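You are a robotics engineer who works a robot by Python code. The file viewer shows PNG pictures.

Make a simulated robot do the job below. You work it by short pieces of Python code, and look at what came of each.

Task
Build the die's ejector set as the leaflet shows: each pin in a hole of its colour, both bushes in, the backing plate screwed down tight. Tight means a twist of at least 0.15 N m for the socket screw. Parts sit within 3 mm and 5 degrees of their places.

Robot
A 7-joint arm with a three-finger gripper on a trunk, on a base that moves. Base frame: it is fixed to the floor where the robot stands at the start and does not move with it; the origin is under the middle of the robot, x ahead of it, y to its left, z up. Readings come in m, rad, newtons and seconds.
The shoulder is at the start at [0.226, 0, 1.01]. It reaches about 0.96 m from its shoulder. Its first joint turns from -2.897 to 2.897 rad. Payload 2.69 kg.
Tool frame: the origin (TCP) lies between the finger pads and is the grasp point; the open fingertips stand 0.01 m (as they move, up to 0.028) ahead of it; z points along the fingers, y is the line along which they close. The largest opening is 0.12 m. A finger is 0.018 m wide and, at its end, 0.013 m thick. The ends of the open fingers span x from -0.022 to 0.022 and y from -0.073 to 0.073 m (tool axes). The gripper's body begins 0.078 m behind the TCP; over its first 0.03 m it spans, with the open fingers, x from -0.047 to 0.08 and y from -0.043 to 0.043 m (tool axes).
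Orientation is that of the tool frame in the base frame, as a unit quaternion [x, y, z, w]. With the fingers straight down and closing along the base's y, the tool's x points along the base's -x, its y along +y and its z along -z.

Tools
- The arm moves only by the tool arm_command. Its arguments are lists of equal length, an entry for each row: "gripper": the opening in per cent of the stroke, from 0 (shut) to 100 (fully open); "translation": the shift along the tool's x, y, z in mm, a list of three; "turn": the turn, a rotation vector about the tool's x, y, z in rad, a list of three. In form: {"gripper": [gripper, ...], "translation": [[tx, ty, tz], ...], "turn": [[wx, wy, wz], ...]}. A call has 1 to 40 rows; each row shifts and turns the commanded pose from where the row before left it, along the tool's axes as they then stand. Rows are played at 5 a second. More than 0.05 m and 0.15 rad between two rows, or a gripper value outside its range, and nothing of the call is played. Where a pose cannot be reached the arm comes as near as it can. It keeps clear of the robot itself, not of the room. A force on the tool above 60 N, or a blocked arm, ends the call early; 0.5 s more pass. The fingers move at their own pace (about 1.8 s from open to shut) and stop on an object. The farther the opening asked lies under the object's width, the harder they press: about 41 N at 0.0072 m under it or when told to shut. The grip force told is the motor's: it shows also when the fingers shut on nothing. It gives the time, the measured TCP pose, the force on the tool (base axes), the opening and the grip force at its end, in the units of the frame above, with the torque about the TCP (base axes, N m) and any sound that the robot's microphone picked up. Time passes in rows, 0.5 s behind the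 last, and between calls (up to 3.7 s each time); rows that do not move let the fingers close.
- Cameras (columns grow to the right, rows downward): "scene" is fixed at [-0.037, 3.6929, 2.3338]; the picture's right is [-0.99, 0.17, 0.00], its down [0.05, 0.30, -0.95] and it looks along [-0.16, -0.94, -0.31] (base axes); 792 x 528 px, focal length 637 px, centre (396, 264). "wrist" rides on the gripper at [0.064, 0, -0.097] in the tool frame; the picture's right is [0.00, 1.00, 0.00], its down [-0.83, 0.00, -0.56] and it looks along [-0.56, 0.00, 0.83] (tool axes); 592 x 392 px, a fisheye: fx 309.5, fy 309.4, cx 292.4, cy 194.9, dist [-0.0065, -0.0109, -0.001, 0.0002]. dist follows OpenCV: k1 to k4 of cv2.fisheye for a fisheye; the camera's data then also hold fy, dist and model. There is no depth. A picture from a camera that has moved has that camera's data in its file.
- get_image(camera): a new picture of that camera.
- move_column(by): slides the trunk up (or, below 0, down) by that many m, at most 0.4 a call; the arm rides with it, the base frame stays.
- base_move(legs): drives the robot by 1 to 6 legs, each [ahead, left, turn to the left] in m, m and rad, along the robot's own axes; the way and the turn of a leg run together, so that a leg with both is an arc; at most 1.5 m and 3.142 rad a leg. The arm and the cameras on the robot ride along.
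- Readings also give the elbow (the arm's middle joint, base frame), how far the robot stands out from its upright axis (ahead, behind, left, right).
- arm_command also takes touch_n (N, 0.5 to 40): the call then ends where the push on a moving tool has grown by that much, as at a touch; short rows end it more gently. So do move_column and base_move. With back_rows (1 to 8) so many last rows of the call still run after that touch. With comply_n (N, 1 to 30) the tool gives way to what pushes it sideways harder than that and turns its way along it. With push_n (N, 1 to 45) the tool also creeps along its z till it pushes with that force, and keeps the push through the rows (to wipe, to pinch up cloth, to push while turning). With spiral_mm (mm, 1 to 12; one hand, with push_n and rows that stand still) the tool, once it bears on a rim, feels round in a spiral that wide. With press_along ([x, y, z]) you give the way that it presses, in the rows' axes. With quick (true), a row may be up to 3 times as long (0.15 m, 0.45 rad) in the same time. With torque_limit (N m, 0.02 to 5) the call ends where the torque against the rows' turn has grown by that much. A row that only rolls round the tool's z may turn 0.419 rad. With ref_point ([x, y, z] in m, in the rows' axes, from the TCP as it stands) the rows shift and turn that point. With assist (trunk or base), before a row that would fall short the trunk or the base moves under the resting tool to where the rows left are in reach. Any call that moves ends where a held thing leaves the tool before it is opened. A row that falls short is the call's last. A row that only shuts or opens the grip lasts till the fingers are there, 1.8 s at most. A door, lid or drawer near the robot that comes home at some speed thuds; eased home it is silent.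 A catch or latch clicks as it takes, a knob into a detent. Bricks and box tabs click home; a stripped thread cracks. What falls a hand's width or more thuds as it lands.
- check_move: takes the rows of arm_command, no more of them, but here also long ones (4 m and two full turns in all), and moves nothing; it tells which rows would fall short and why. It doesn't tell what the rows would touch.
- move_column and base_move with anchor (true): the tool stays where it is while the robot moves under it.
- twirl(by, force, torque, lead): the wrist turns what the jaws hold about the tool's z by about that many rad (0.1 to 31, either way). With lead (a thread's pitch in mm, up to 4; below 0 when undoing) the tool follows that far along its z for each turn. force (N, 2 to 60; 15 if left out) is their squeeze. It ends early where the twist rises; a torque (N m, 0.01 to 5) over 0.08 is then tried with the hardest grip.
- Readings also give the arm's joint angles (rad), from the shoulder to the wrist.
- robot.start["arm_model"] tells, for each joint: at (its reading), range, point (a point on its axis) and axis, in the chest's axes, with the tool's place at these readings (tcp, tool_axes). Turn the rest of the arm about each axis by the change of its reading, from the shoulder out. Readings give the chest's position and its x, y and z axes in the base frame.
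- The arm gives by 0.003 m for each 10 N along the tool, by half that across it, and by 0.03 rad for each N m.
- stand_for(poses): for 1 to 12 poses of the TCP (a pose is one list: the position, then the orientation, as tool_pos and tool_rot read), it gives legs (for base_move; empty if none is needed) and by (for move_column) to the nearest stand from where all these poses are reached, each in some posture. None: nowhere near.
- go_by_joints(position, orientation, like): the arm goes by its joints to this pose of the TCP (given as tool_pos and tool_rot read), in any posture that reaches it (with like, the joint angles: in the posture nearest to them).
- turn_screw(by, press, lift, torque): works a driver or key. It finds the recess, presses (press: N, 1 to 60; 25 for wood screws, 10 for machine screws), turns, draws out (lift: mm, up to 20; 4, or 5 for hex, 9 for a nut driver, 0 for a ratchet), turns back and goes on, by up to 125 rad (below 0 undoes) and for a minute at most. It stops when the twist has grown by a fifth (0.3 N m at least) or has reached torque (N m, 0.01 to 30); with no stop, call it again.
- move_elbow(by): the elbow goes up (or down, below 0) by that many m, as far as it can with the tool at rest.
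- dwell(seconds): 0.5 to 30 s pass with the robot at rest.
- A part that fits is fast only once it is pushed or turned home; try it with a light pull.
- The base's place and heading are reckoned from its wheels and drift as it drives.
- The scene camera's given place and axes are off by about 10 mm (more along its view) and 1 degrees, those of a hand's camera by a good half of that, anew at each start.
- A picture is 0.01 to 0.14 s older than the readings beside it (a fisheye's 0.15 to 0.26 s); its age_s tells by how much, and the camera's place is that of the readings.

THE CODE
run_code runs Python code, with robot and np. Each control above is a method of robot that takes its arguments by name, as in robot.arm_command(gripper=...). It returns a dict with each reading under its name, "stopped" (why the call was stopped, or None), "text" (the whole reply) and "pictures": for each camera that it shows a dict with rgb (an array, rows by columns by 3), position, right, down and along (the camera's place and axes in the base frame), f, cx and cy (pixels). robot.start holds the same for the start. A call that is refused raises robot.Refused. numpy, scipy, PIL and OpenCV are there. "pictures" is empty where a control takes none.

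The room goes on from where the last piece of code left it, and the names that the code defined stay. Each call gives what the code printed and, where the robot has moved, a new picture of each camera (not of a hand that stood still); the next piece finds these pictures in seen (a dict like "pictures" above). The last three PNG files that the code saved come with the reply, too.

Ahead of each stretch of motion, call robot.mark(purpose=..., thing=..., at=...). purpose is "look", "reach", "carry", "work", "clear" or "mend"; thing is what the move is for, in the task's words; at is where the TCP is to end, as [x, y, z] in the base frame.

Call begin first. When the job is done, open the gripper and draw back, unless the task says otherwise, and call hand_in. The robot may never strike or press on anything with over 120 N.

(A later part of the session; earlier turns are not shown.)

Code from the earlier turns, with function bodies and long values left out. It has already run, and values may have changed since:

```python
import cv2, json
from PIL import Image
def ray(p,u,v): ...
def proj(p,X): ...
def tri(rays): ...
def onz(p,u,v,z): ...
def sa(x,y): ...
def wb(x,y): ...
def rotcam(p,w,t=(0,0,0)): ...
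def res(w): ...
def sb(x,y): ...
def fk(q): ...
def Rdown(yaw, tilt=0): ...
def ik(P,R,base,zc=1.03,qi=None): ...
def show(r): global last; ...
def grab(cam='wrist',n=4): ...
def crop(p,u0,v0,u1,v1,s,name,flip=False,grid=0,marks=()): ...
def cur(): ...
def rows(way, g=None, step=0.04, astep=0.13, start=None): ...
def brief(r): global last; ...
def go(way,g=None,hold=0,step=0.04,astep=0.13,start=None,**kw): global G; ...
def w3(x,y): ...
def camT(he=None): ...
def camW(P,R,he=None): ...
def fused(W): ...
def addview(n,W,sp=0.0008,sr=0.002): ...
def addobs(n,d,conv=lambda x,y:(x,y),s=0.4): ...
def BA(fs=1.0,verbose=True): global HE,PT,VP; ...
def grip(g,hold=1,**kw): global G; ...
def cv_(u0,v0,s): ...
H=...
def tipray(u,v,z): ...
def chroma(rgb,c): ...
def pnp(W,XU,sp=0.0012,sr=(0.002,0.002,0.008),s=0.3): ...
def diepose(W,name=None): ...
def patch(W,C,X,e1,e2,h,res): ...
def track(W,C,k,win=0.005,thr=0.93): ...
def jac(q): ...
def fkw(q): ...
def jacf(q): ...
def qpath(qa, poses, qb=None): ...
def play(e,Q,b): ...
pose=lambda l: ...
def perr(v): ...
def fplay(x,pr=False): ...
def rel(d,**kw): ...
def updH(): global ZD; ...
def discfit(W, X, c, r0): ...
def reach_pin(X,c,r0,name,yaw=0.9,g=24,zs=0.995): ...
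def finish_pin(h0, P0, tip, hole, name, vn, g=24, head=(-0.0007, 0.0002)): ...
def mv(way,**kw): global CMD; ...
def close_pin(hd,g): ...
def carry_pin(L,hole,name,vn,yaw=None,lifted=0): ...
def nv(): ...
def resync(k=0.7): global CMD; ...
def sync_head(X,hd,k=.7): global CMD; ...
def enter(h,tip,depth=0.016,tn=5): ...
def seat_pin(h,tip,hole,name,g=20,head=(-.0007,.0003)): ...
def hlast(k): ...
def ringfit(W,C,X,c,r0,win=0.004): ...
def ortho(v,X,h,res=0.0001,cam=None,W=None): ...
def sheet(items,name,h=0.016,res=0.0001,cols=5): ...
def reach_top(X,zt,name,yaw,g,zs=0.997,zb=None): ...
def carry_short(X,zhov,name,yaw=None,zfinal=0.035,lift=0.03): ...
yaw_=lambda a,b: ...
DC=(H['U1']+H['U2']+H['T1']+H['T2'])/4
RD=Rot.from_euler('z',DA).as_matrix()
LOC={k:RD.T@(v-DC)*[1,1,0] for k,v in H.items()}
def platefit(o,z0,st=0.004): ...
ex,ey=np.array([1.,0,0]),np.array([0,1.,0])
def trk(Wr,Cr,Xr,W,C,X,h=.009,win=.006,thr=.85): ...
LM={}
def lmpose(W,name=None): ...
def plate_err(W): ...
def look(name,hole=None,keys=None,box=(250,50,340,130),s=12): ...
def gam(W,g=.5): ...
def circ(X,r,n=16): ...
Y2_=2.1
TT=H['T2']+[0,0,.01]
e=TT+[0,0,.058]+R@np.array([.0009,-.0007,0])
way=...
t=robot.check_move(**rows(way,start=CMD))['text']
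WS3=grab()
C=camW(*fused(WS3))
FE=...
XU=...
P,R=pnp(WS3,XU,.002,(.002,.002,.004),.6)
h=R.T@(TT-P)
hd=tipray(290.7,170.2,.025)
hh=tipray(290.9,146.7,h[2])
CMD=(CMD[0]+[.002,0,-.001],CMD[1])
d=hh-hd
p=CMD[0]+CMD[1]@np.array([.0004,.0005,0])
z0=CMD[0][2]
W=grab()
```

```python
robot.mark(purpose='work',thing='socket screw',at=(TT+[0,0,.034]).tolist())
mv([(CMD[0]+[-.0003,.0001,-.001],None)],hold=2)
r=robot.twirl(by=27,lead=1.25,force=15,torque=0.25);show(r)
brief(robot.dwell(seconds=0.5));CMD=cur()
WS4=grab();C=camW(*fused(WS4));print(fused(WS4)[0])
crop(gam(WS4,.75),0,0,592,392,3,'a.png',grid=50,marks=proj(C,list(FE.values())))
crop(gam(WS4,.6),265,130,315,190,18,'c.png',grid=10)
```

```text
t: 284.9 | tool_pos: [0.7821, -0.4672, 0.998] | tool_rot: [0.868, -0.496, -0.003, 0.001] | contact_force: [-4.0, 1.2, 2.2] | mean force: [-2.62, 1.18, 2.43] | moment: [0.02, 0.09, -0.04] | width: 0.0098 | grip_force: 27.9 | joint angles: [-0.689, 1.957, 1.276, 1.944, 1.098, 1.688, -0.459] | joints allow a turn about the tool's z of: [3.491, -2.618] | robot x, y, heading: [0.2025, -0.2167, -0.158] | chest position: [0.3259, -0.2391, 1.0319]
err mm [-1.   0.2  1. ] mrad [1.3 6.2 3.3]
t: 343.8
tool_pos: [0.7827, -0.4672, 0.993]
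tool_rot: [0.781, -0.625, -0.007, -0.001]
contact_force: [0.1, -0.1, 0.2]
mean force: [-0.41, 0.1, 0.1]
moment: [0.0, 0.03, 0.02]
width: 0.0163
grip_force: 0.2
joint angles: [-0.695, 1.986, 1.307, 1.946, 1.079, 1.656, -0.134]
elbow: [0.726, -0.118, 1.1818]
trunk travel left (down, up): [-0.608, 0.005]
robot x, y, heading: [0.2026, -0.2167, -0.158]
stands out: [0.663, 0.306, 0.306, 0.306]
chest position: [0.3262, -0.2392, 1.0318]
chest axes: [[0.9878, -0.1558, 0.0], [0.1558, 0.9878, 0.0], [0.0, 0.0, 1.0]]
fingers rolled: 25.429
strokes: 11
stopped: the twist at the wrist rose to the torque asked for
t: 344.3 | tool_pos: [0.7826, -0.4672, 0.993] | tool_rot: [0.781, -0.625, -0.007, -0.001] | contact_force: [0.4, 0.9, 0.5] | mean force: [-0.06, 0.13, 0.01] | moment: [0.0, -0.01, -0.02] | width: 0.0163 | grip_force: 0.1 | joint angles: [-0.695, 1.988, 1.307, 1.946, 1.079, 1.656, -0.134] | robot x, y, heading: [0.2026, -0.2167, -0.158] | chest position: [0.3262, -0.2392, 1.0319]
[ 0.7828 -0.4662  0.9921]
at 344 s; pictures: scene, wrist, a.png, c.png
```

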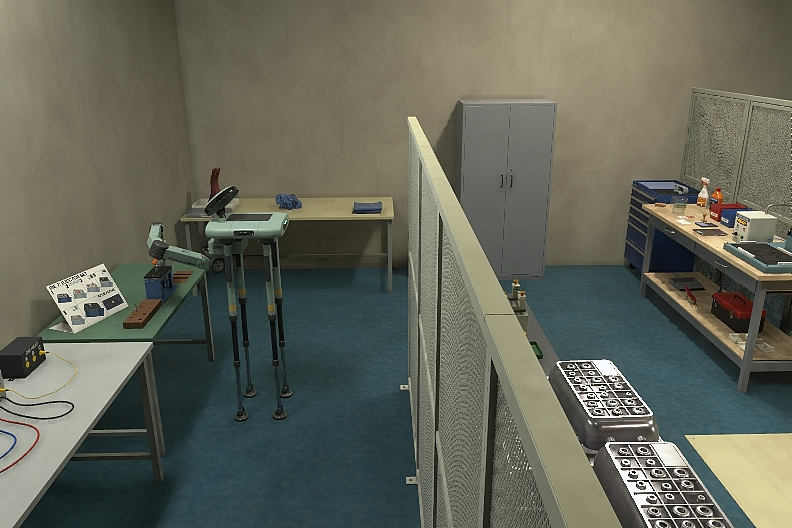

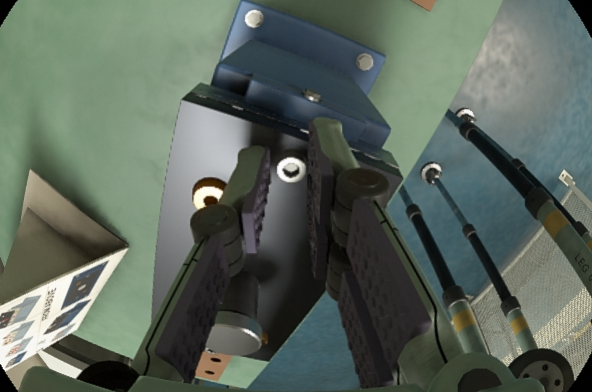

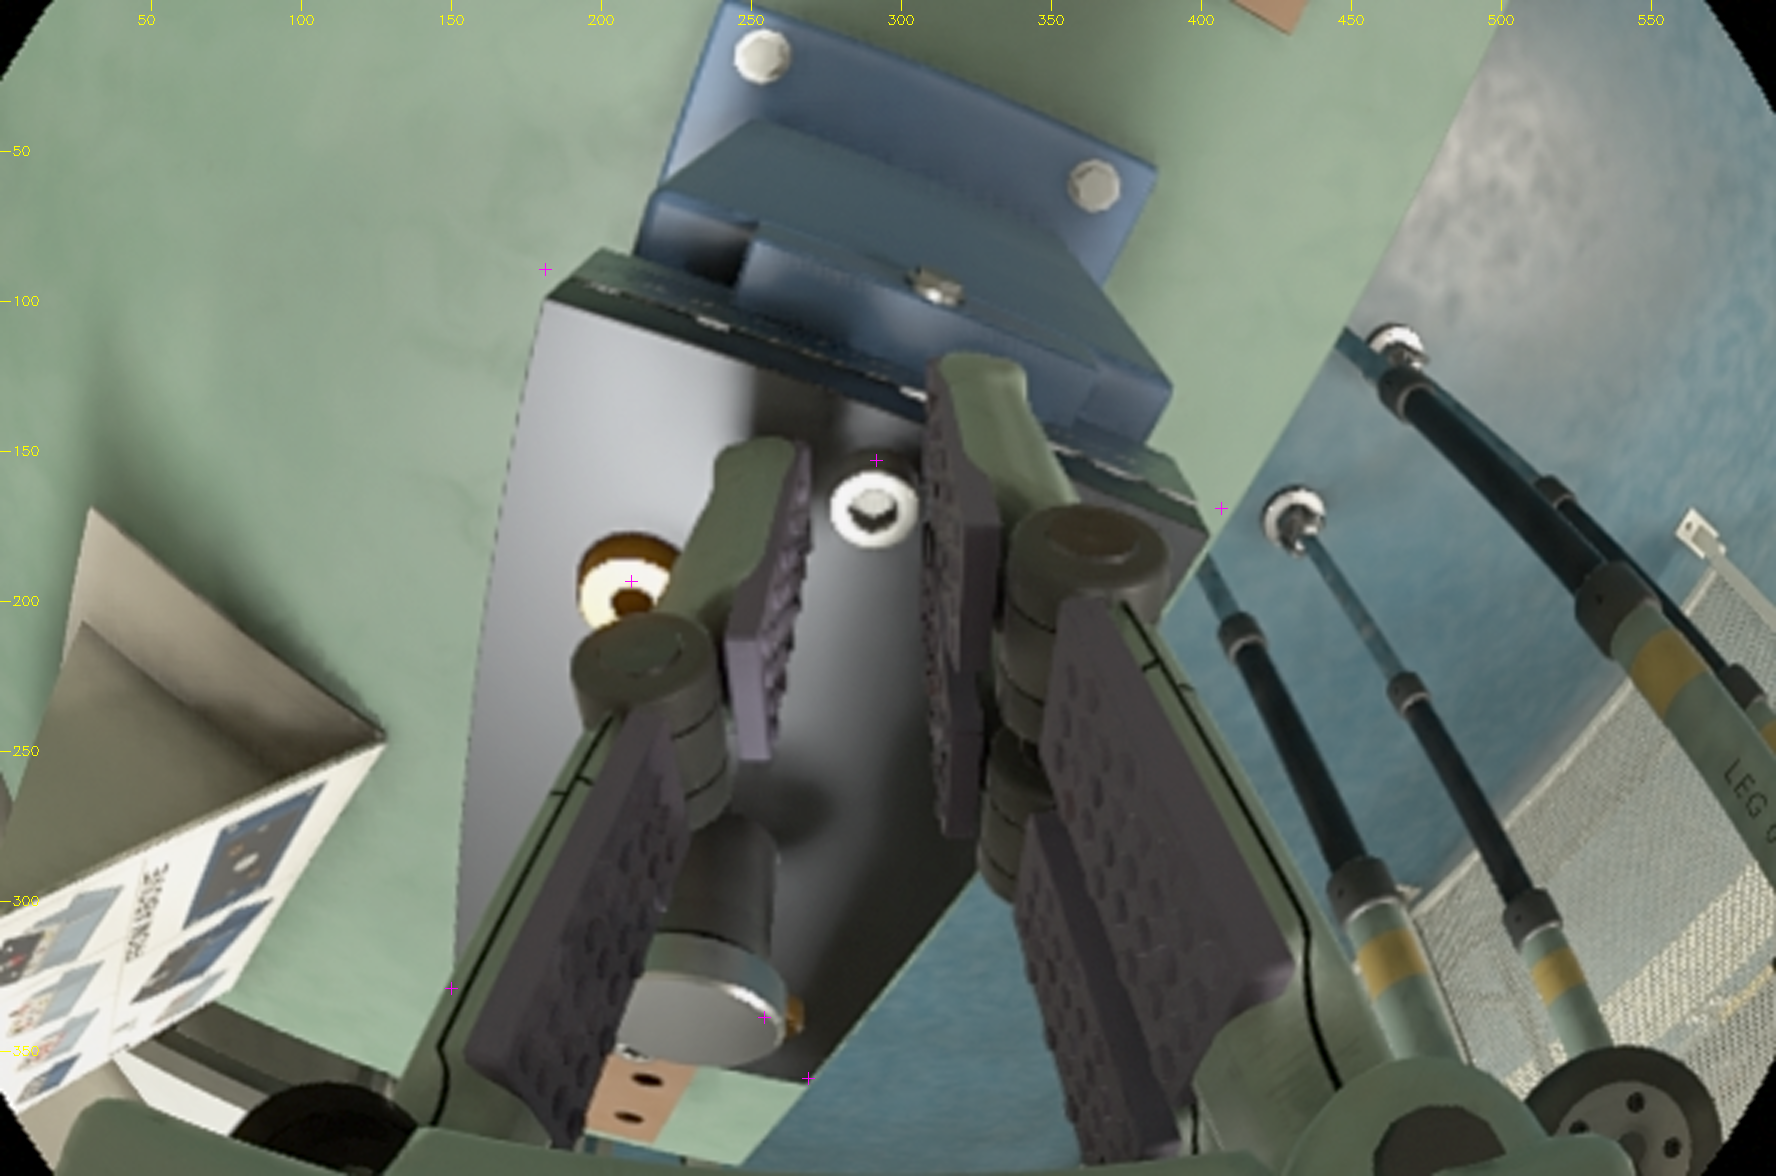

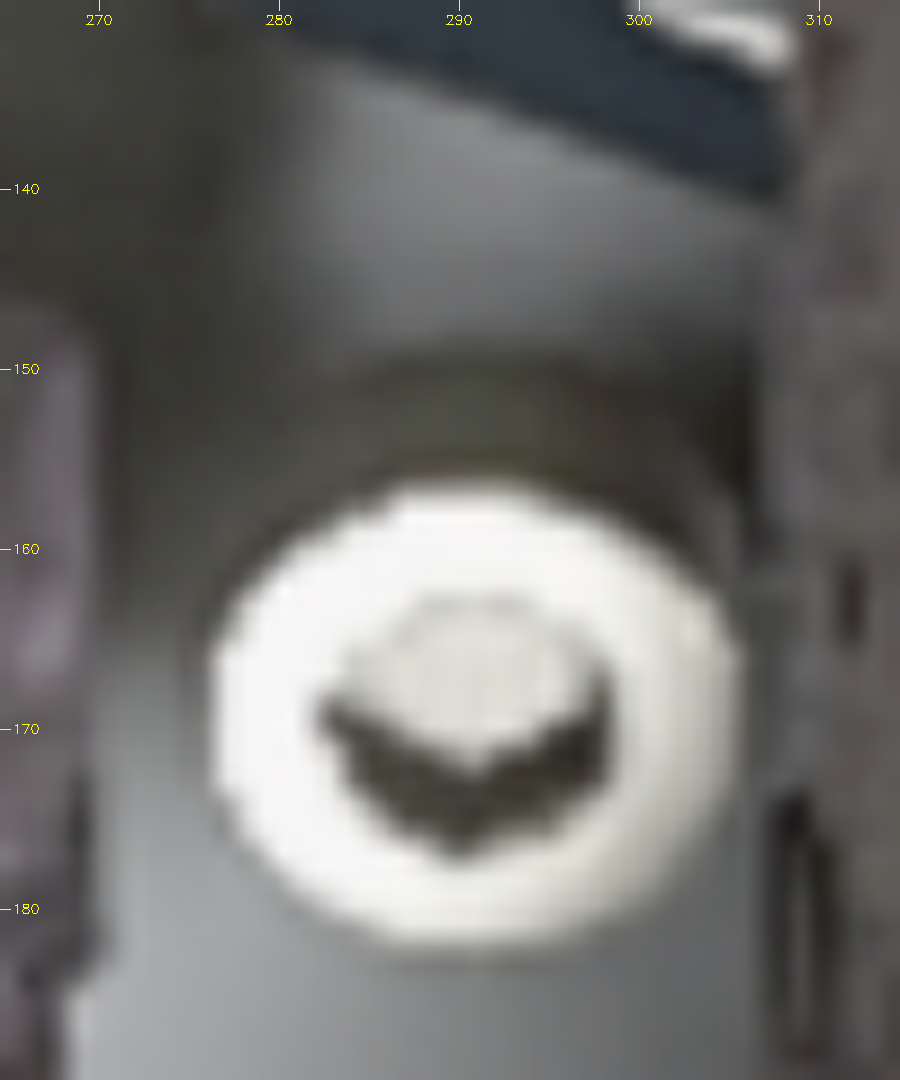

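```python
robot.mark(purpose='work',thing='socket screw',at=CMD[0].tolist())
grip(0,hold=2)
Wa=grab()
r=robot.arm_command(gripper=[0.]*7,translation=[[0,0,0]]*7,turn=[[0,0,.008]]*4+[[0,0,0]]*3);brief(r)
Wb=grab()
crop(gam(Wa,.6),270,150,310,190,16,'a.png');crop(gam(Wb,.6),270,150,310,190,16,'b.png')
```

```text
t: 345.7 | tool_pos: [0.7826, -0.4672, 0.9929] | tool_rot: [0.781, -0.624, -0.007, 0.0] | contact_force: [-0.3, 0.7, 0.0] | mean force: [-0.67, 0.06, -0.07] | moment: [0.0, 0.09, 0.04] | width: 0.0095 | grip_force: 41.6 | joint angles: [-0.695, 1.986, 1.307, 1.946, 1.079, 1.656, -0.134] | joints allow a turn about the tool's z of: [3.142, -2.967] | robot x, y, heading: [0.2026, -0.2167, -0.158] | chest position: [0.3262, -0.2392, 1.0318]
t: 347.2 | tool_pos: [0.7827, -0.4672, 0.9929] | tool_rot: [0.772, -0.635, -0.007, -0.002] | contact_force: [-0.2, -0.2, 0.1] | mean force: [-0.47, -0.38, 0.19] | moment: [-0.03, -0.07, 0.17] | width: 0.0094 | grip_force: 41.0 | joint angles: [-0.674, 1.925, 1.272, 1.946, 1.121, 1.712, -0.136] | joints allow a turn about the tool's z of: [3.142, -2.967] | robot x, y, heading: [0.2026, -0.2167, -0.158] | chest position: [0.3262, -0.2392, 1.0325]
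at 347 s; pictures: scene, wrist, a.png, b.png
```

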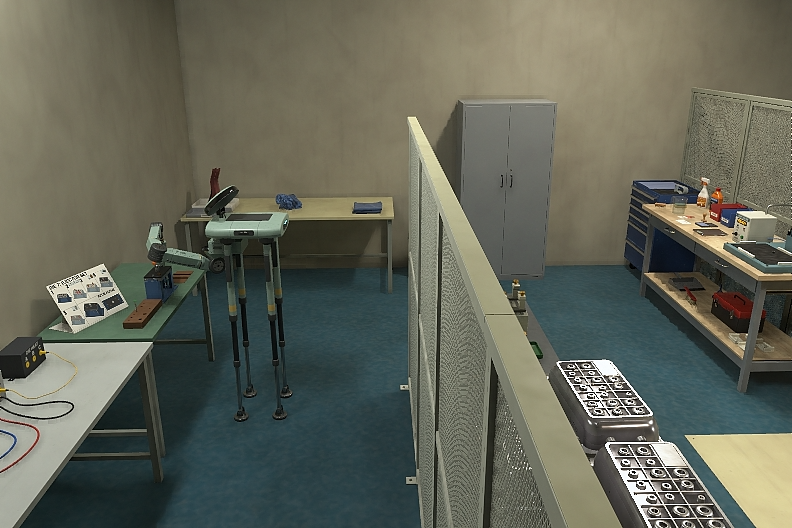

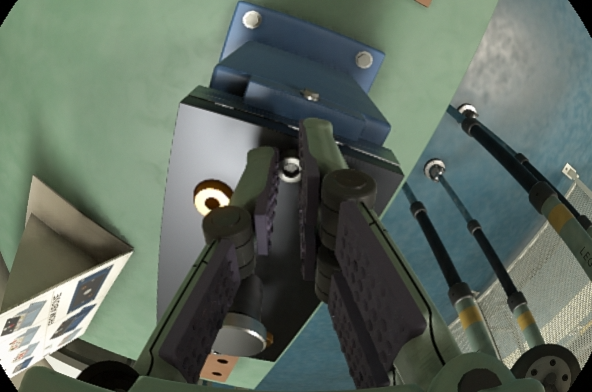

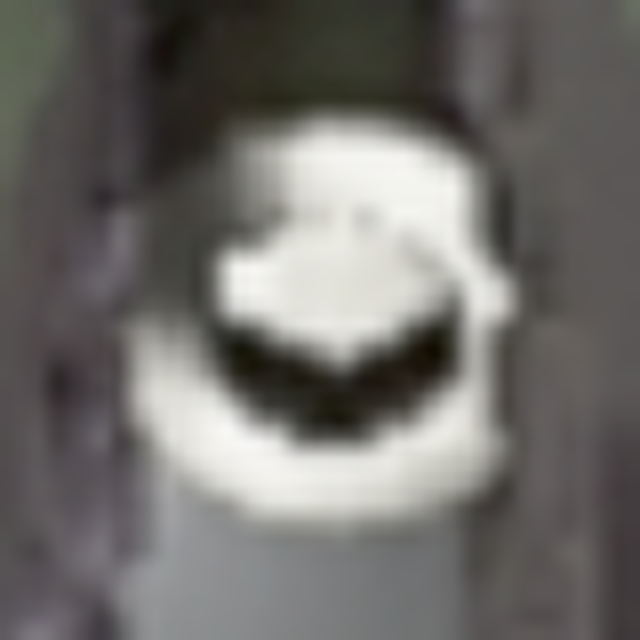

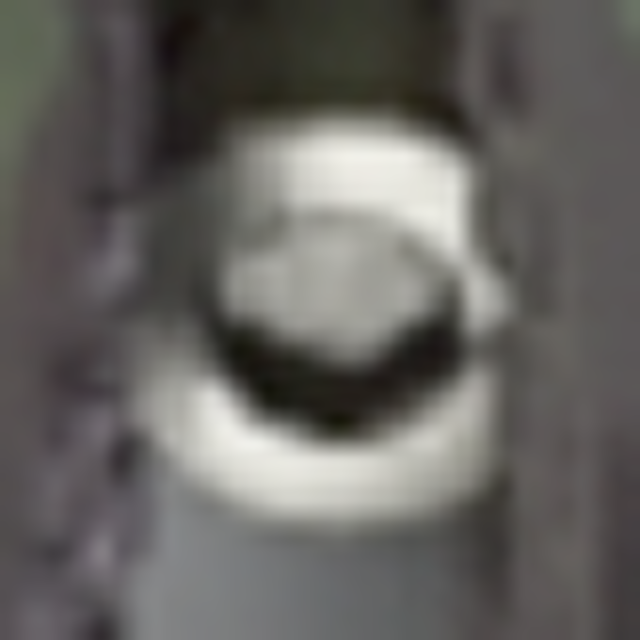

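```python
r=robot.arm_command(gripper=[0.]*5,translation=[[0,0,0]]*5,turn=[[0,0,.01]]*5);brief(r)
brief(robot.dwell(seconds=0.5))
Wc=grab();crop(gam(Wc,.6),270,150,310,190,16,'c.png')
```

```text
t: 348.5 | tool_pos: [0.7827, -0.4673, 0.9929] | tool_rot: [0.757, -0.653, -0.007, -0.001] | contact_force: [0.4, -0.3, 0.5] | moment: [0.0, 0.01, 0.35] | width: 0.0096 | grip_force: 40.9 | joint angles: [-0.672, 1.918, 1.269, 1.946, 1.126, 1.719, -0.093] | joints allow a turn about the tool's z of: [3.142, -2.967] | robot x, y, heading: [0.2026, -0.2167, -0.158] | chest position: [0.3262, -0.2392, 1.0325]
t: 349.0 | tool_pos: [0.7827, -0.4673, 0.9929] | tool_rot: [0.756, -0.654, -0.006, -0.002] | contact_force: [-0.1, 0.2, 0.3] | mean force: [0.02, -0.43, -0.17] | moment: [-0.07, -0.03, 0.17] | width: 0.0096 | grip_force: 40.8 | joint angles: [-0.672, 1.918, 1.269, 1.946, 1.126, 1.719, -0.089] | robot x, y, heading: [0.2026, -0.2167, -0.158] | chest position: [0.3262, -0.2392, 1.0325]
at 349 s; pictures: scene, wrist, c.png
```

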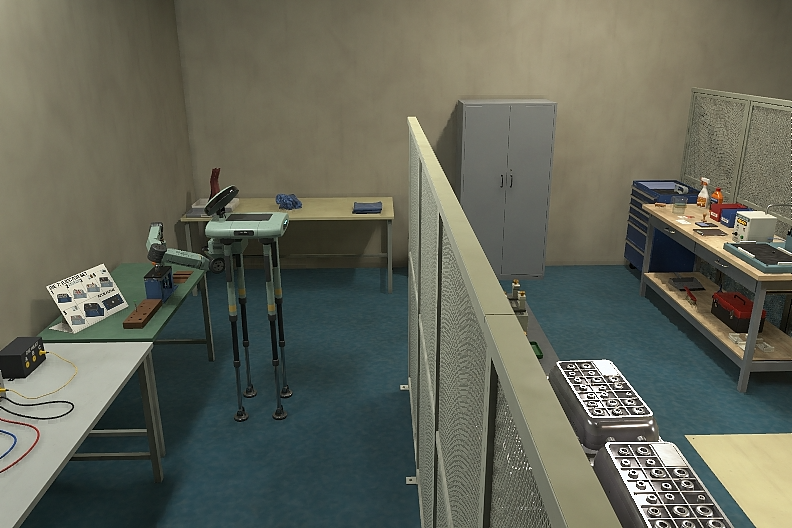

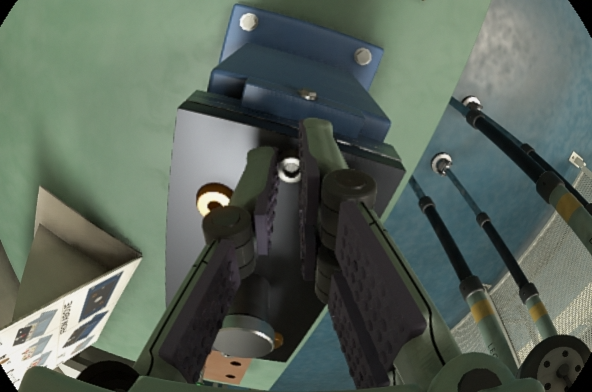

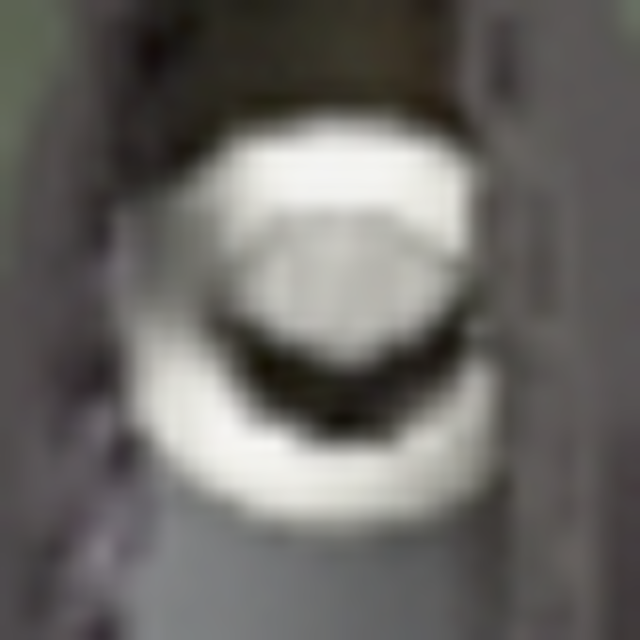

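```python
CMD=cur();c=CMD[0].copy()
robot.mark(purpose='clear',thing='socket screw',at=(c+[0,0,.05]).tolist())
grip(18,hold=0)
e=np.array([0.8097,-0.2867,0.9932])
robot.mark(purpose='reach',thing='socket screw',at=e.tolist())
way=[(c+[0,0,.02],None,None,.01),(c+[0,.004,.048],Rdown(1.66)),([.787,-.44,1.055],Rdown(1.55)),([.806,-.312,1.055],Rdown(.9)),(e+[0,-.003,.045],Rdown(.8)),(e+[0,0,.015],None),(e,None,None,.006)]
t=robot.check_move(**rows(way,start=CMD))['text'];assert 'fall short' not in t,t
mv(way,hold=3)
W=grab();print(fused(W)[0]);crop(gam(W,.6),260,135,320,200,14,'c.png',grid=10,marks=[(290.6,169.7)])
```

```text
t: 349.5 | tool_pos: [0.7827, -0.4673, 0.9929] | tool_rot: [0.756, -0.654, -0.006, -0.002] | contact_force: [0.8, 0.9, 0.0] | mean force: [-0.15, 0.05, 0.1] | moment: [-0.01, 0.01, 0.02] | width: 0.0217 | grip_force: 0.1 | joint angles: [-0.672, 1.918, 1.269, 1.946, 1.126, 1.719, -0.089] | joints allow a turn about the tool's z of: [3.142, -2.967] | robot x, y, heading: [0.2026, -0.2167, -0.158] | chest position: [0.3263, -0.2392, 1.0325]
t: 353.2 | tool_pos: [0.811, -0.2859, 0.9926] | tool_rot: [-0.389, 0.921, 0.0, -0.001] | contact_force: [-0.1, -0.4, -0.5] | mean force: [0.11, -0.13, -0.08] | moment: [-0.03, -0.01, 0.01] | width: 0.0217 | grip_force: 0.1 | joint angles: [-1.175, 1.873, 1.197, 2.049, 1.124, 1.744, 1.216] | joints allow a turn about the tool's z of: [1.745, -1.222] | robot x, y, heading: [0.2026, -0.2167, -0.158] | chest position: [0.3262, -0.2392, 1.0319]
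err mm [ 1.3  0.8 -0.6] mrad [-0.8  1.8 -0.7]
[ 0.8106 -0.2868  0.9919]
at 353 s; pictures: scene, wrist, c.png
```

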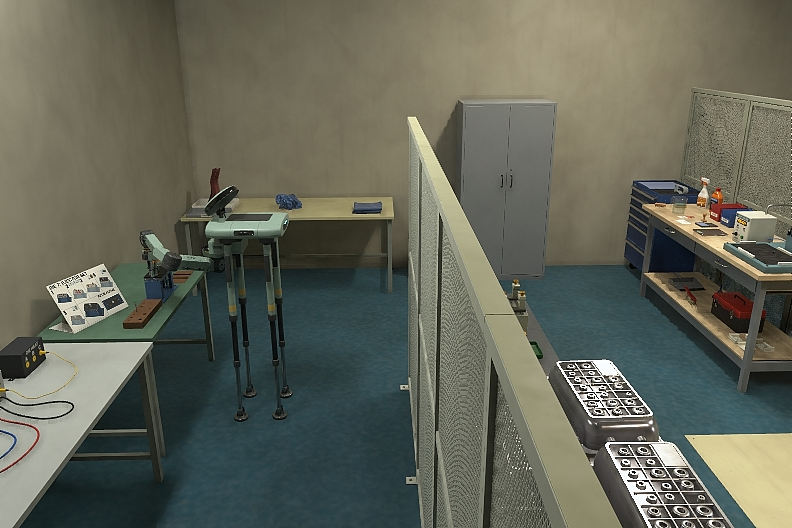

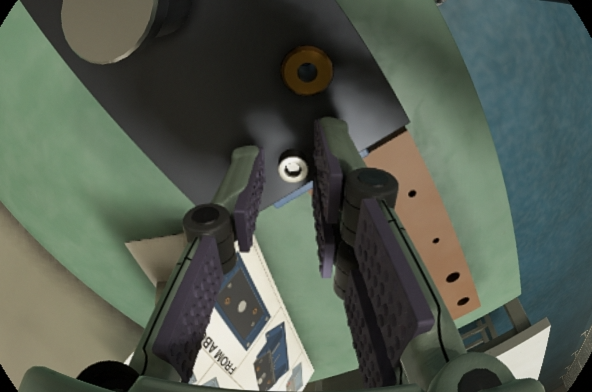

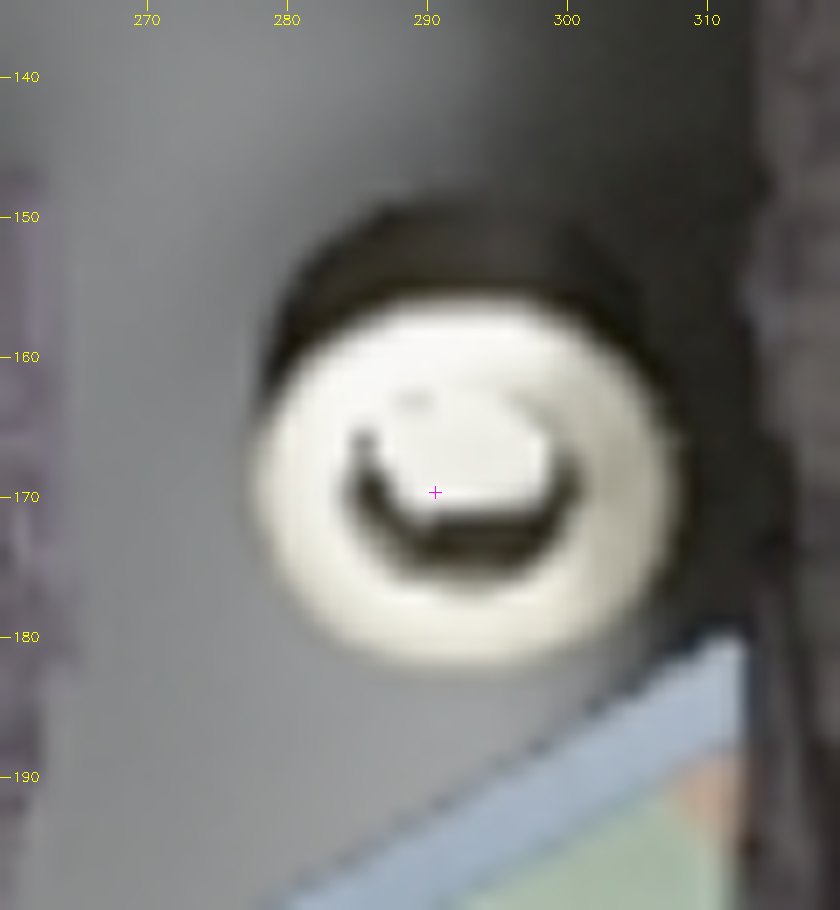

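```python
robot.mark(purpose='work',thing='socket screw',at=CMD[0].tolist())
p=CMD[0]+CMD[1]@np.array([.0003,.0008,0])
mv([(p,None),(p,None,0)],hold=1)
mv([(p,Rdown(.8-.07))],astep=.0101)
brief(robot.dwell(seconds=0.5))
```

```text
t: 354.5 | tool_pos: [0.8092, -0.2871, 0.9927] | tool_rot: [-0.389, 0.921, 0.0, -0.001] | contact_force: [-0.2, 0.2, -0.3] | mean force: [-0.25, 0.01, 0.24] | moment: [0.01, 0.01, 0.07] | width: 0.011 | grip_force: 40.8 | joint angles: [-1.176, 1.874, 1.196, 2.053, 1.122, 1.744, 1.213] | joints allow a turn about the tool's z of: [1.745, -1.222] | robot x, y, heading: [0.2025, -0.2167, -0.158] | chest position: [0.3262, -0.2392, 1.0319]
err mm [ 0.3 -0.7 -0.5] mrad [-0.8  1.8 -0.7]
t: 356.1 | tool_pos: [0.8095, -0.2868, 0.9928] | tool_rot: [-0.358, 0.934, 0.0, -0.002] | contact_force: [-0.7, -0.7, -0.1] | moment: [0.01, 0.03, 0.14] | width: 0.011 | grip_force: 41.1 | joint angles: [-1.171, 1.862, 1.192, 2.049, 1.127, 1.756, 1.274] | joints allow a turn about the tool's z of: [1.745, -1.222] | robot x, y, heading: [0.2026, -0.2167, -0.158] | chest position: [0.3262, -0.2392, 1.0319]
err mm [ 0.6 -0.4 -0.4] mrad [-1.4  3.7  2.1]
t: 356.6 | tool_pos: [0.8095, -0.2868, 0.9928] | tool_rot: [-0.358, 0.934, 0.0, -0.002] | contact_force: [0.9, 0.3, 0.1] | mean force: [0.1, 0.22, 0.12] | moment: [0.0, 0.02, 0.13] | width: 0.011 | grip_force: 40.9 | joint angles: [-1.171, 1.862, 1.192, 2.049, 1.127, 1.756, 1.276] | robot x, y, heading: [0.2026, -0.2167, -0.158] | chest position: [0.3262, -0.2392, 1.0319]
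at 357 s; pictures: scene, wrist
```

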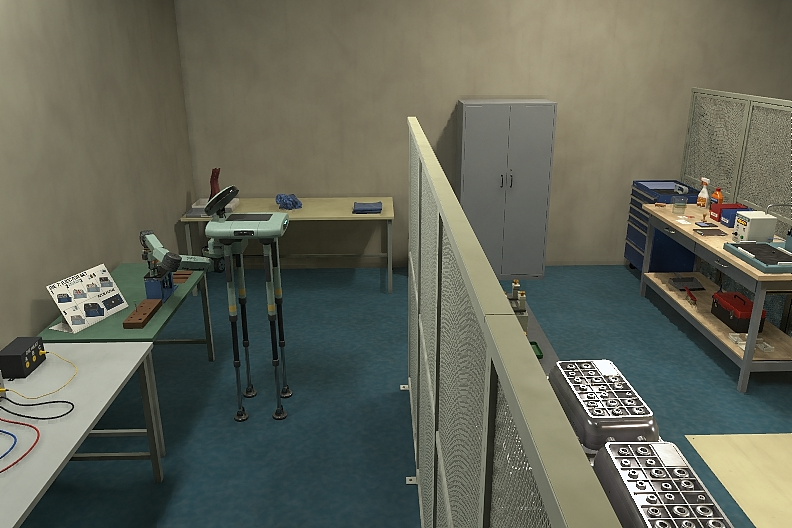

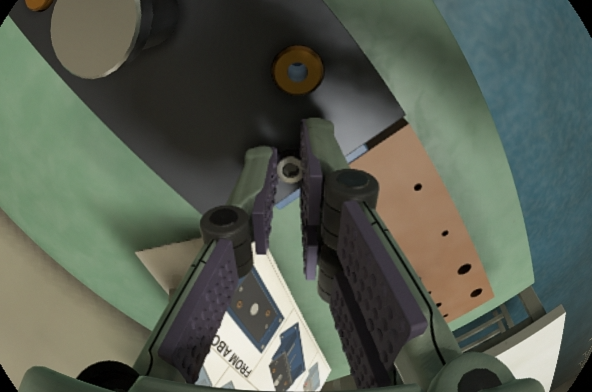

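```python
def hexpic(W):
    C=camT();g=np.arange(-75,76)*.0001
    uv=proj(C,np.array([-.001,.0007,.025])+g[None,:,None]*ey-g[:,None,None]*ex).astype(np.float32)
    return cv2.resize(cv2.remap(gam(W,.6)['rgb'],uv[...,0],uv[...,1],cv2.INTER_CUBIC),None,fx=2.5,fy=2.5,interpolation=cv2.INTER_CUBIC)
HX=[hexpic(W),hexpic(grab())];yw=.73
def step(a,n=3):
    global yw
    yw-=a;r=mv([(CMD[0],Rdown(yw))],astep=a/n+1e-4);m1=r['moment'][2]
    r2=robot.dwell(seconds=0.5);brief(r2);print('  >>',round(yw,2),m1,r2['moment'][2]);HX.append(hexpic(grab()));return r2['moment'][2]
for i in range(2):
    if step(.12)>.25: break
Image.fromarray(np.hstack(HX[-4:])).save('a.png')
```

```text
t: 357.4 | tool_pos: [0.8097, -0.2871, 0.9928] | tool_rot: [-0.3, 0.954, 0.002, -0.001] | contact_force: [-0.7, 0.0, 0.1] | moment: [0.01, -0.03, 0.01] | width: 0.0102 | grip_force: 41.0 | joint angles: [-1.161, 1.843, 1.182, 2.049, 1.14, 1.777, 1.389] | joints allow a turn about the tool's z of: [1.571, -1.396] | robot x, y, heading: [0.2025, -0.2167, -0.158] | chest position: [0.3262, -0.2392, 1.0319]
err mm [ 0.8 -0.7 -0.4] mrad [ 3.2  3.1 -0.7]
t: 357.9 | tool_pos: [0.8096, -0.2871, 0.9928] | tool_rot: [-0.299, 0.954, 0.001, -0.001] | contact_force: [-0.6, -0.2, -0.2] | mean force: [-0.29, -0.43, 0.18] | moment: [-0.05, 0.08, -0.04] | width: 0.0102 | grip_force: 40.7 | joint angles: [-1.161, 1.843, 1.182, 2.049, 1.14, 1.777, 1.391] | robot x, y, heading: [0.2025, -0.2167, -0.158] | chest position: [0.3262, -0.2392, 1.0319]
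  >> 0.61 0.01 -0.04
t: 358.9 | tool_pos: [0.8094, -0.2872, 0.993] | tool_rot: [-0.245, 0.969, 0.001, -0.002] | contact_force: [-0.6, -0.1, -0.1] | moment: [-0.01, 0.02, 0.14] | width: 0.0099 | grip_force: 40.6 | joint angles: [-1.166, 1.855, 1.185, 2.049, 1.131, 1.766, 1.51] | joints allow a turn about the tool's z of: [1.571, -1.222] | robot x, y, heading: [0.2026, -0.2167, -0.158] | chest position: [0.3262, -0.2392, 1.0315]
err mm [ 0.5 -0.8 -0.2] mrad [1.  4.4 5.3]
t: 359.4 | tool_pos: [0.8094, -0.2873, 0.993] | tool_rot: [-0.242, 0.97, 0.001, -0.001] | contact_force: [0.6, -0.1, 0.7] | mean force: [-0.23, -0.43, 0.09] | moment: [-0.01, 0.06, 0.07] | width: 0.0092 | grip_force: 41.0 | joint angles: [-1.164, 1.854, 1.185, 2.049, 1.133, 1.766, 1.513] | robot x, y, heading: [0.2026, -0.2167, -0.158] | chest position: [0.3262, -0.2392, 1.0315]
  >> 0.49 0.14 0.07
at 359 s; pictures: scene, wrist, a.png
```

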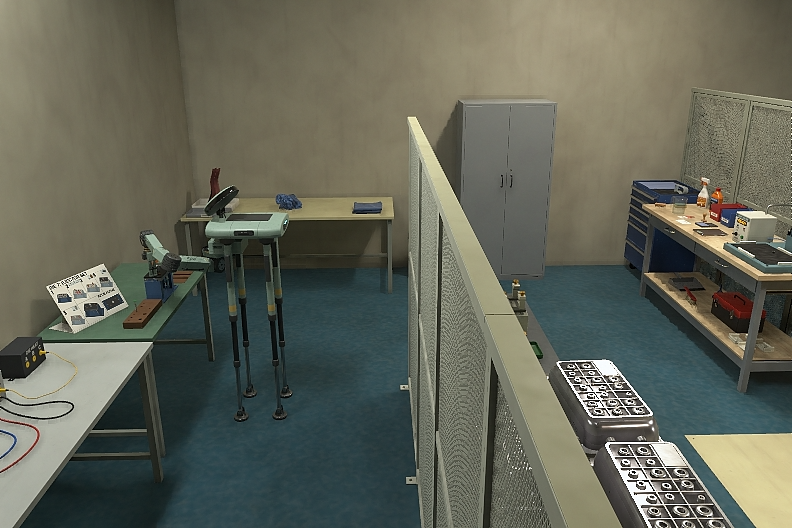

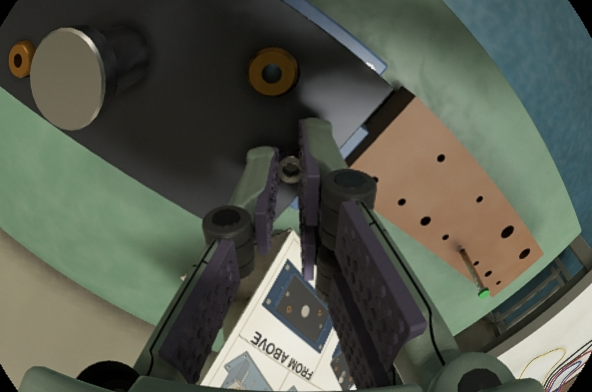

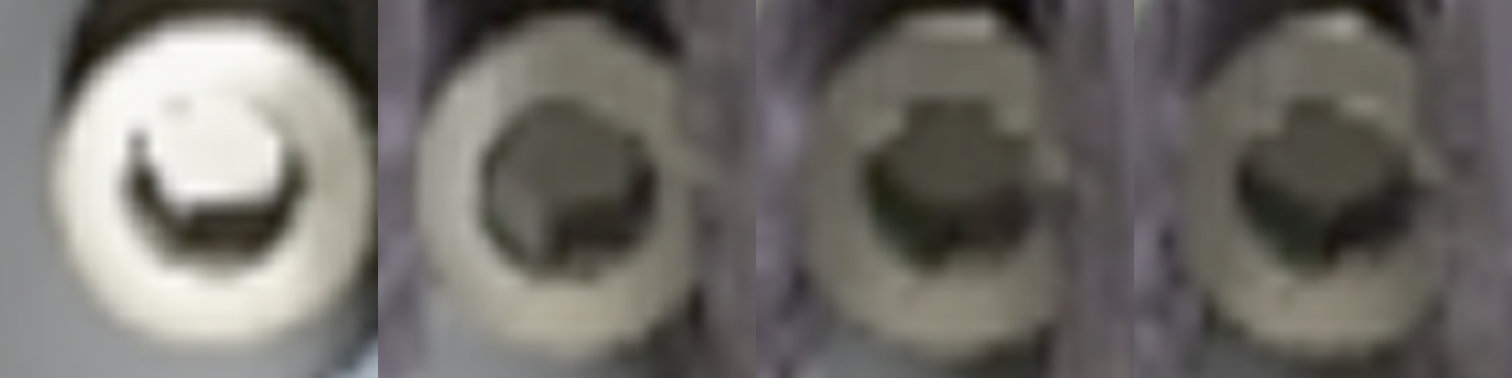

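```python
r=robot.arm_command(gripper=[0.]*10,translation=[[0,0,0]]*10,turn=[[0,0,.025]]*10,torque_limit=0.25);brief(r)
HX.append(hexpic(grab()));Image.fromarray(np.hstack(HX[-4:])).save('a.png')
R=cur()[1];print(np.arctan2(-R[1,0],-R[0,0]))
```

```text
t: 361.7 | tool_pos: [0.8091, -0.2874, 0.9931] | tool_rot: [-0.176, 0.984, 0.0, -0.001] | contact_force: [-0.2, 1.4, 0.9] | moment: [0.01, -0.08, 0.02] | width: 0.0096 | grip_force: 40.8 | joint angles: [-1.155, 1.833, 1.173, 2.051, 1.145, 1.787, 1.635] | joints allow a turn about the tool's z of: [1.396, -1.396] | robot x, y, heading: [0.2026, -0.2167, -0.158] | chest position: [0.3262, -0.2392, 1.0315] | stopped in row 6: the torque grew by the amount asked; the commanded pose is now the measured one
0.35398080522764575
at 362 s; pictures: scene, wrist, a.png
```

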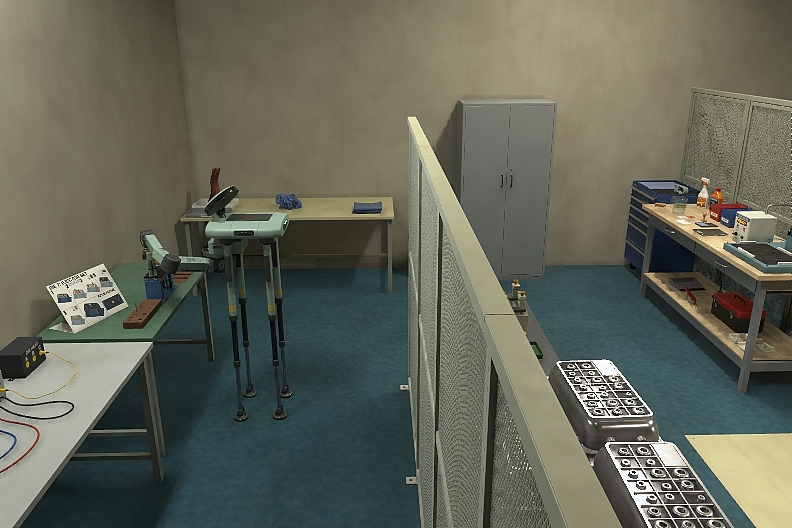

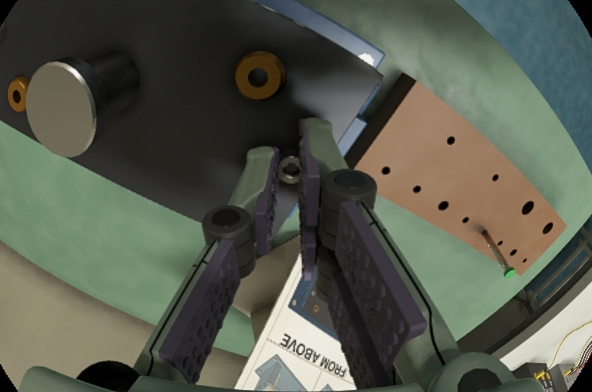

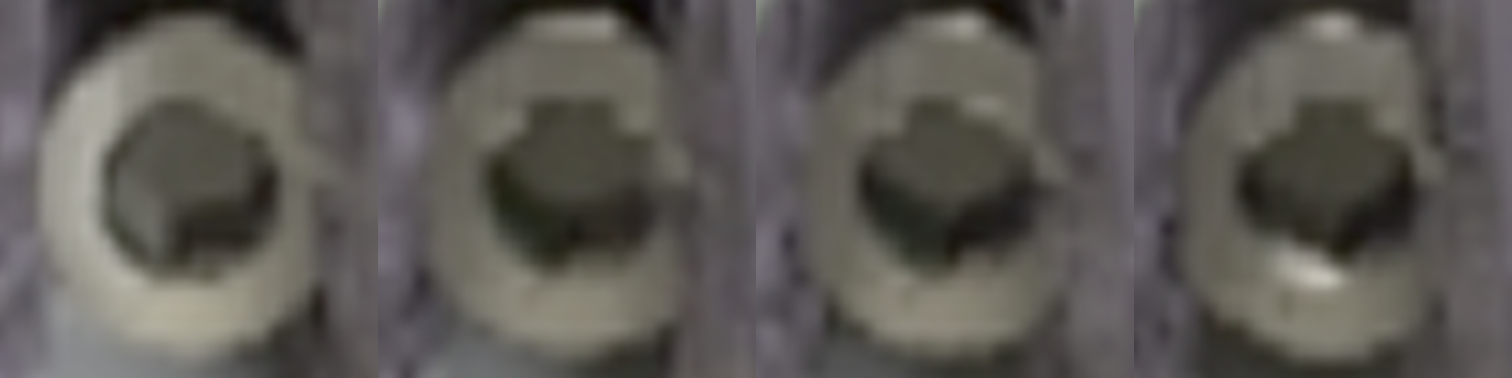

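```python
CMD=cur();c=CMD[0].copy();e=np.array([0.69,-0.36,1.06])
robot.mark(purpose='clear',thing='socket screw',at=e.tolist())
grip(18,hold=0)
way=[(c+[0,0,.02],None,None,.01),(c+[-.008,0,.055],None),([.755,-.305,1.06],Rdown(.15),60),(e,Rdown(-.15),100)]
t=robot.check_move(**rows(way,start=CMD))['text'];assert 'fall short' not in t,t
mv(way,hold=4)
W=grab();P,R=lmpose(W,'final');C=camW(P,R)
crop(gam(W,.75),0,0,592,392,3,'a.png',flip=True,marks=proj(C,[FE[k] for k in('U1t','U2t','cNR','cFR','cFL','cNL')]+[H['T1']+[0,0,.018],H['T2']+[0,0,.018]]))
S=grab('scene');Image.fromarray(S['rgb'][230:350,30:270]).resize((1440,720),Image.LANCZOS).save('b.png')
```

```text
t: 362.3 | tool_pos: [0.8092, -0.2874, 0.9931] | tool_rot: [-0.176, 0.984, 0.0, -0.001] | contact_force: [0.9, 0.0, 0.4] | mean force: [0.2, 0.13, 0.33] | moment: [-0.01, -0.01, 0.02] | width: 0.0215 | grip_force: 0.2 | joint angles: [-1.155, 1.833, 1.173, 2.051, 1.145, 1.787, 1.635] | joints allow a turn about the tool's z of: [1.396, -1.396] | robot x, y, heading: [0.2026, -0.2167, -0.158] | chest position: [0.3262, -0.2392, 1.0315]
t: 364.8 | tool_pos: [0.6915, -0.3594, 1.0595] | tool_rot: [0.073, 0.997, 0.001, 0.0] | contact_force: [0.7, 0.0, -0.9] | mean force: [-0.17, -0.27, -0.22] | moment: [0.02, 0.01, -0.01] | width: 0.1197 | grip_force: 0.1 | joint angles: [-1.019, 1.923, 0.897, 2.197, 0.866, 1.85, 1.728] | joints allow a turn about the tool's z of: [1.396, -0.873] | robot x, y, heading: [0.2026, -0.2167, -0.158] | chest position: [0.3259, -0.2388, 1.0311]
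err mm [ 1.5  0.6 -0.5] mrad [ 2.  -0.1  3.8]
pnp 5 [-0.2 -0.2  0.1 -0.3  0.2  1. ] rms 0.11
at 365 s; pictures: scene, wrist, a.png, b.png
```

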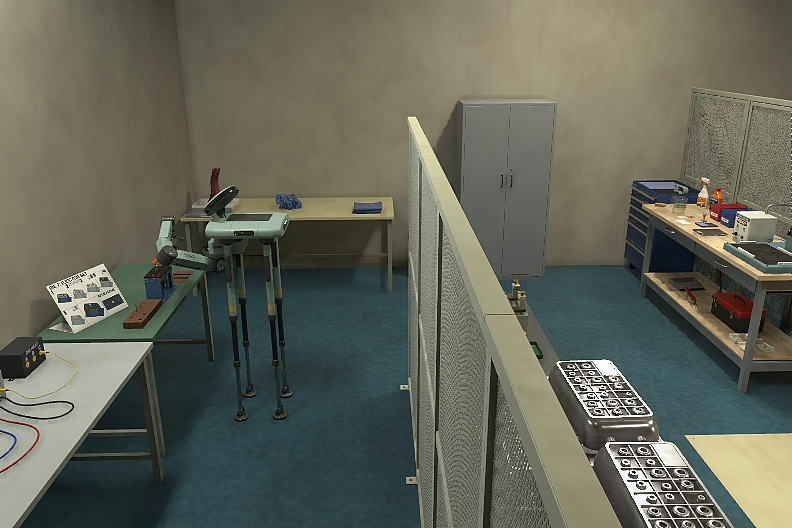

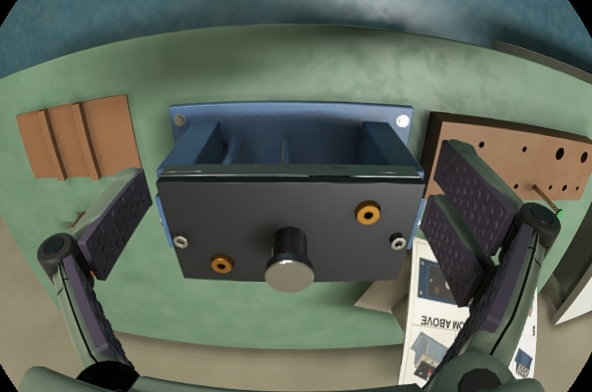

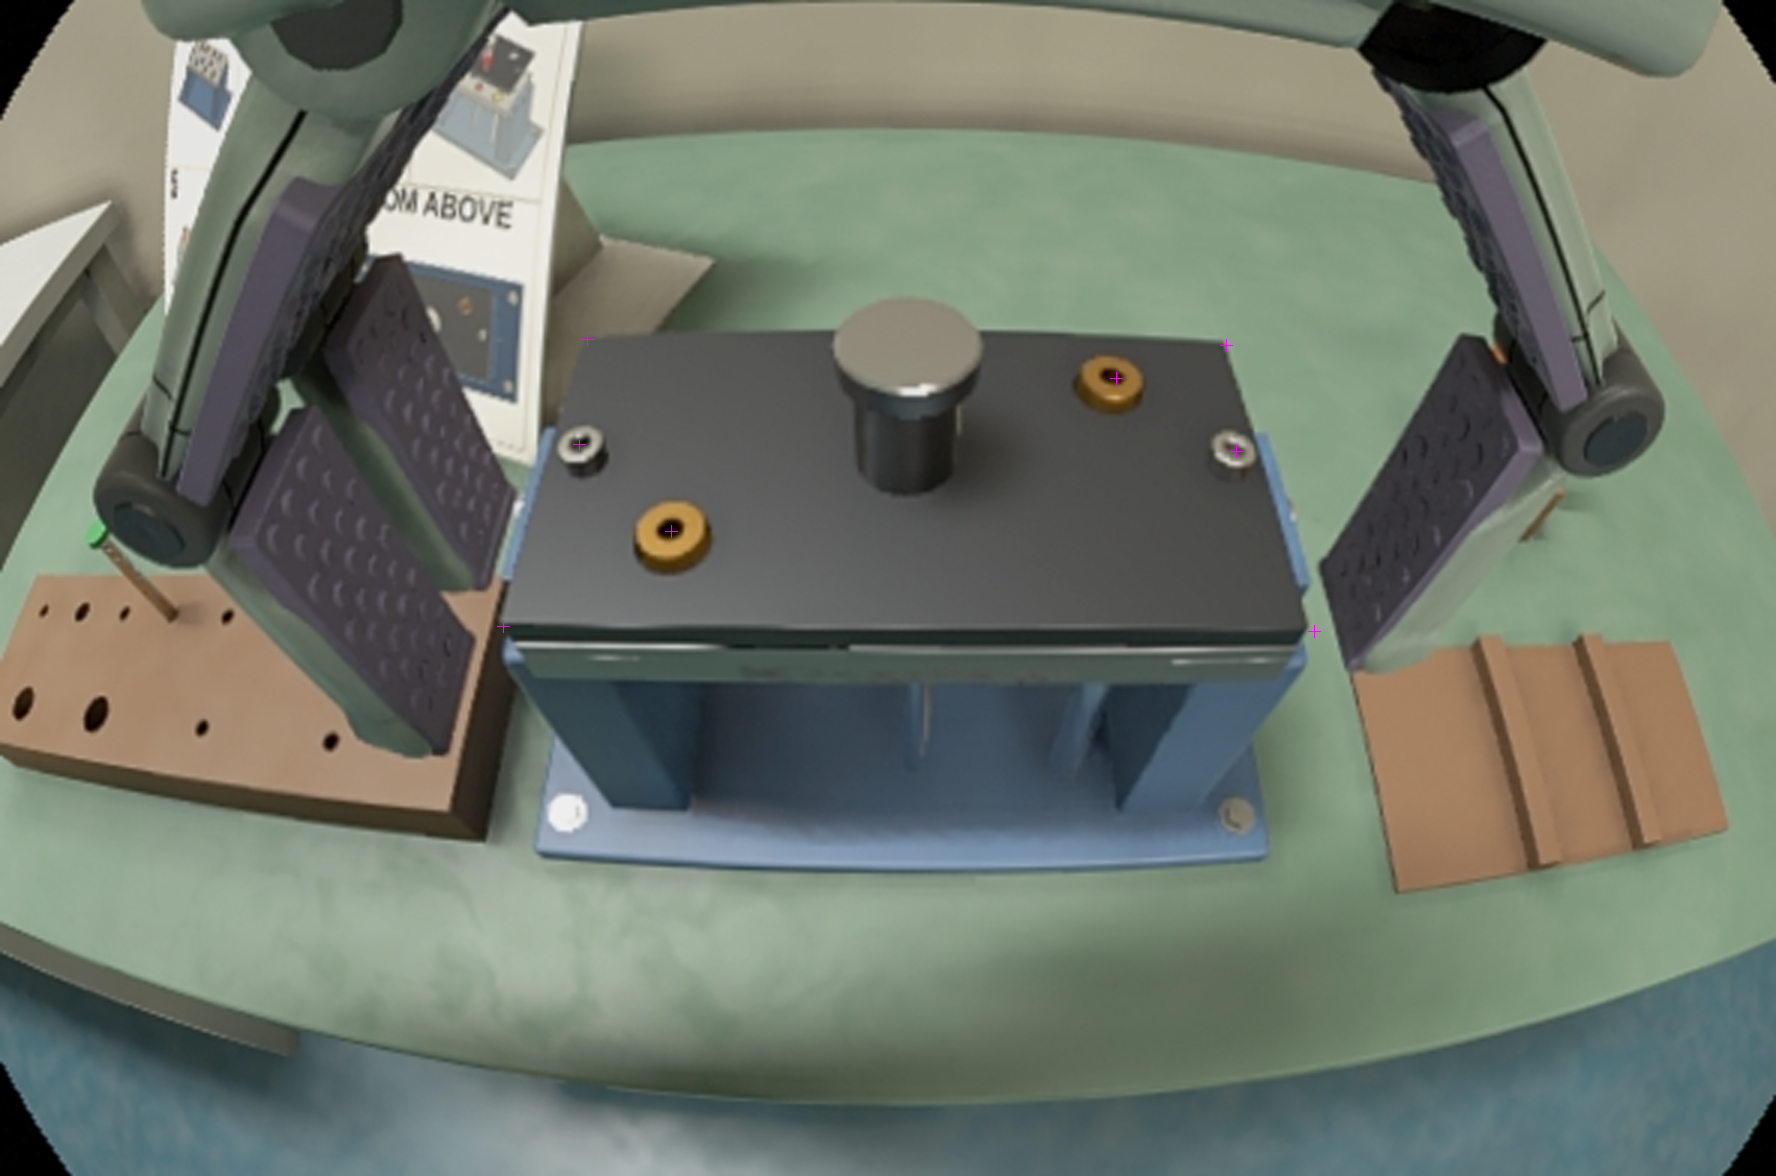

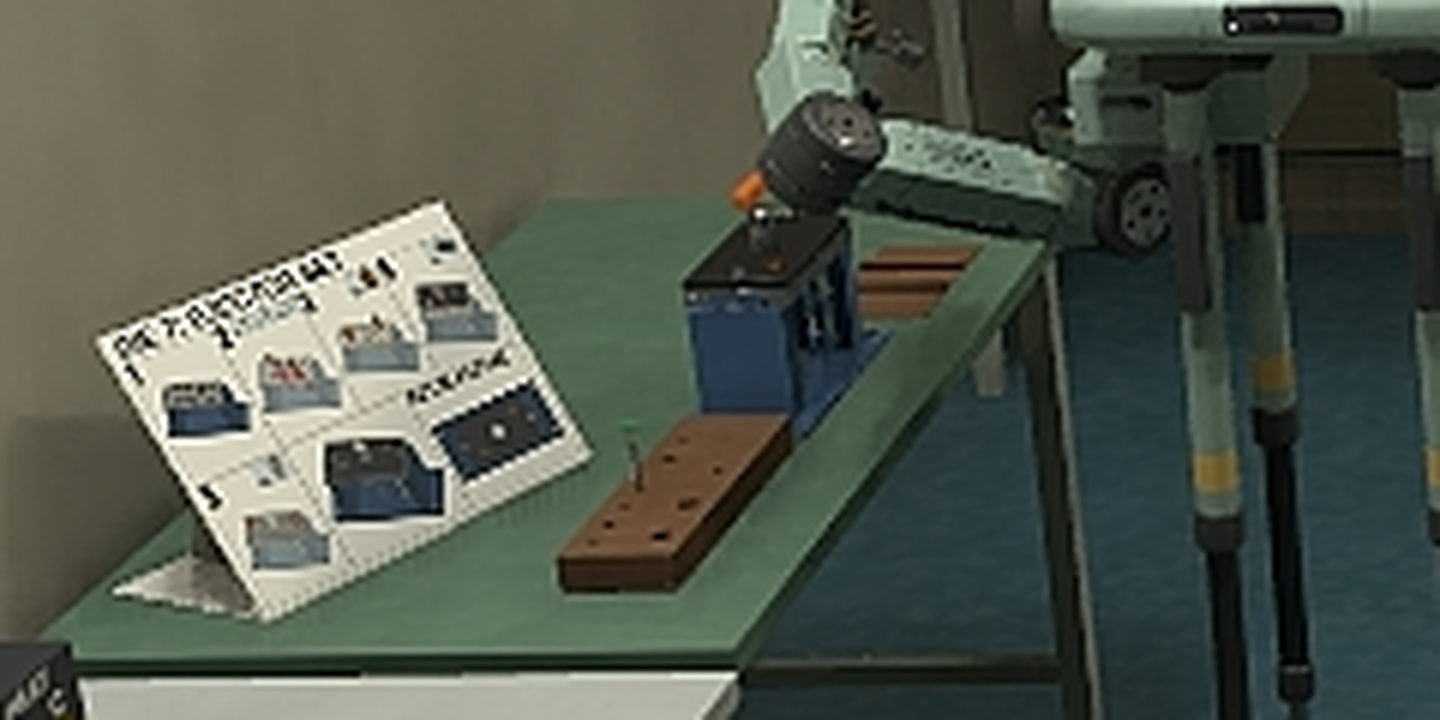

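Request:
hand_in()

```text
Handed in.
```

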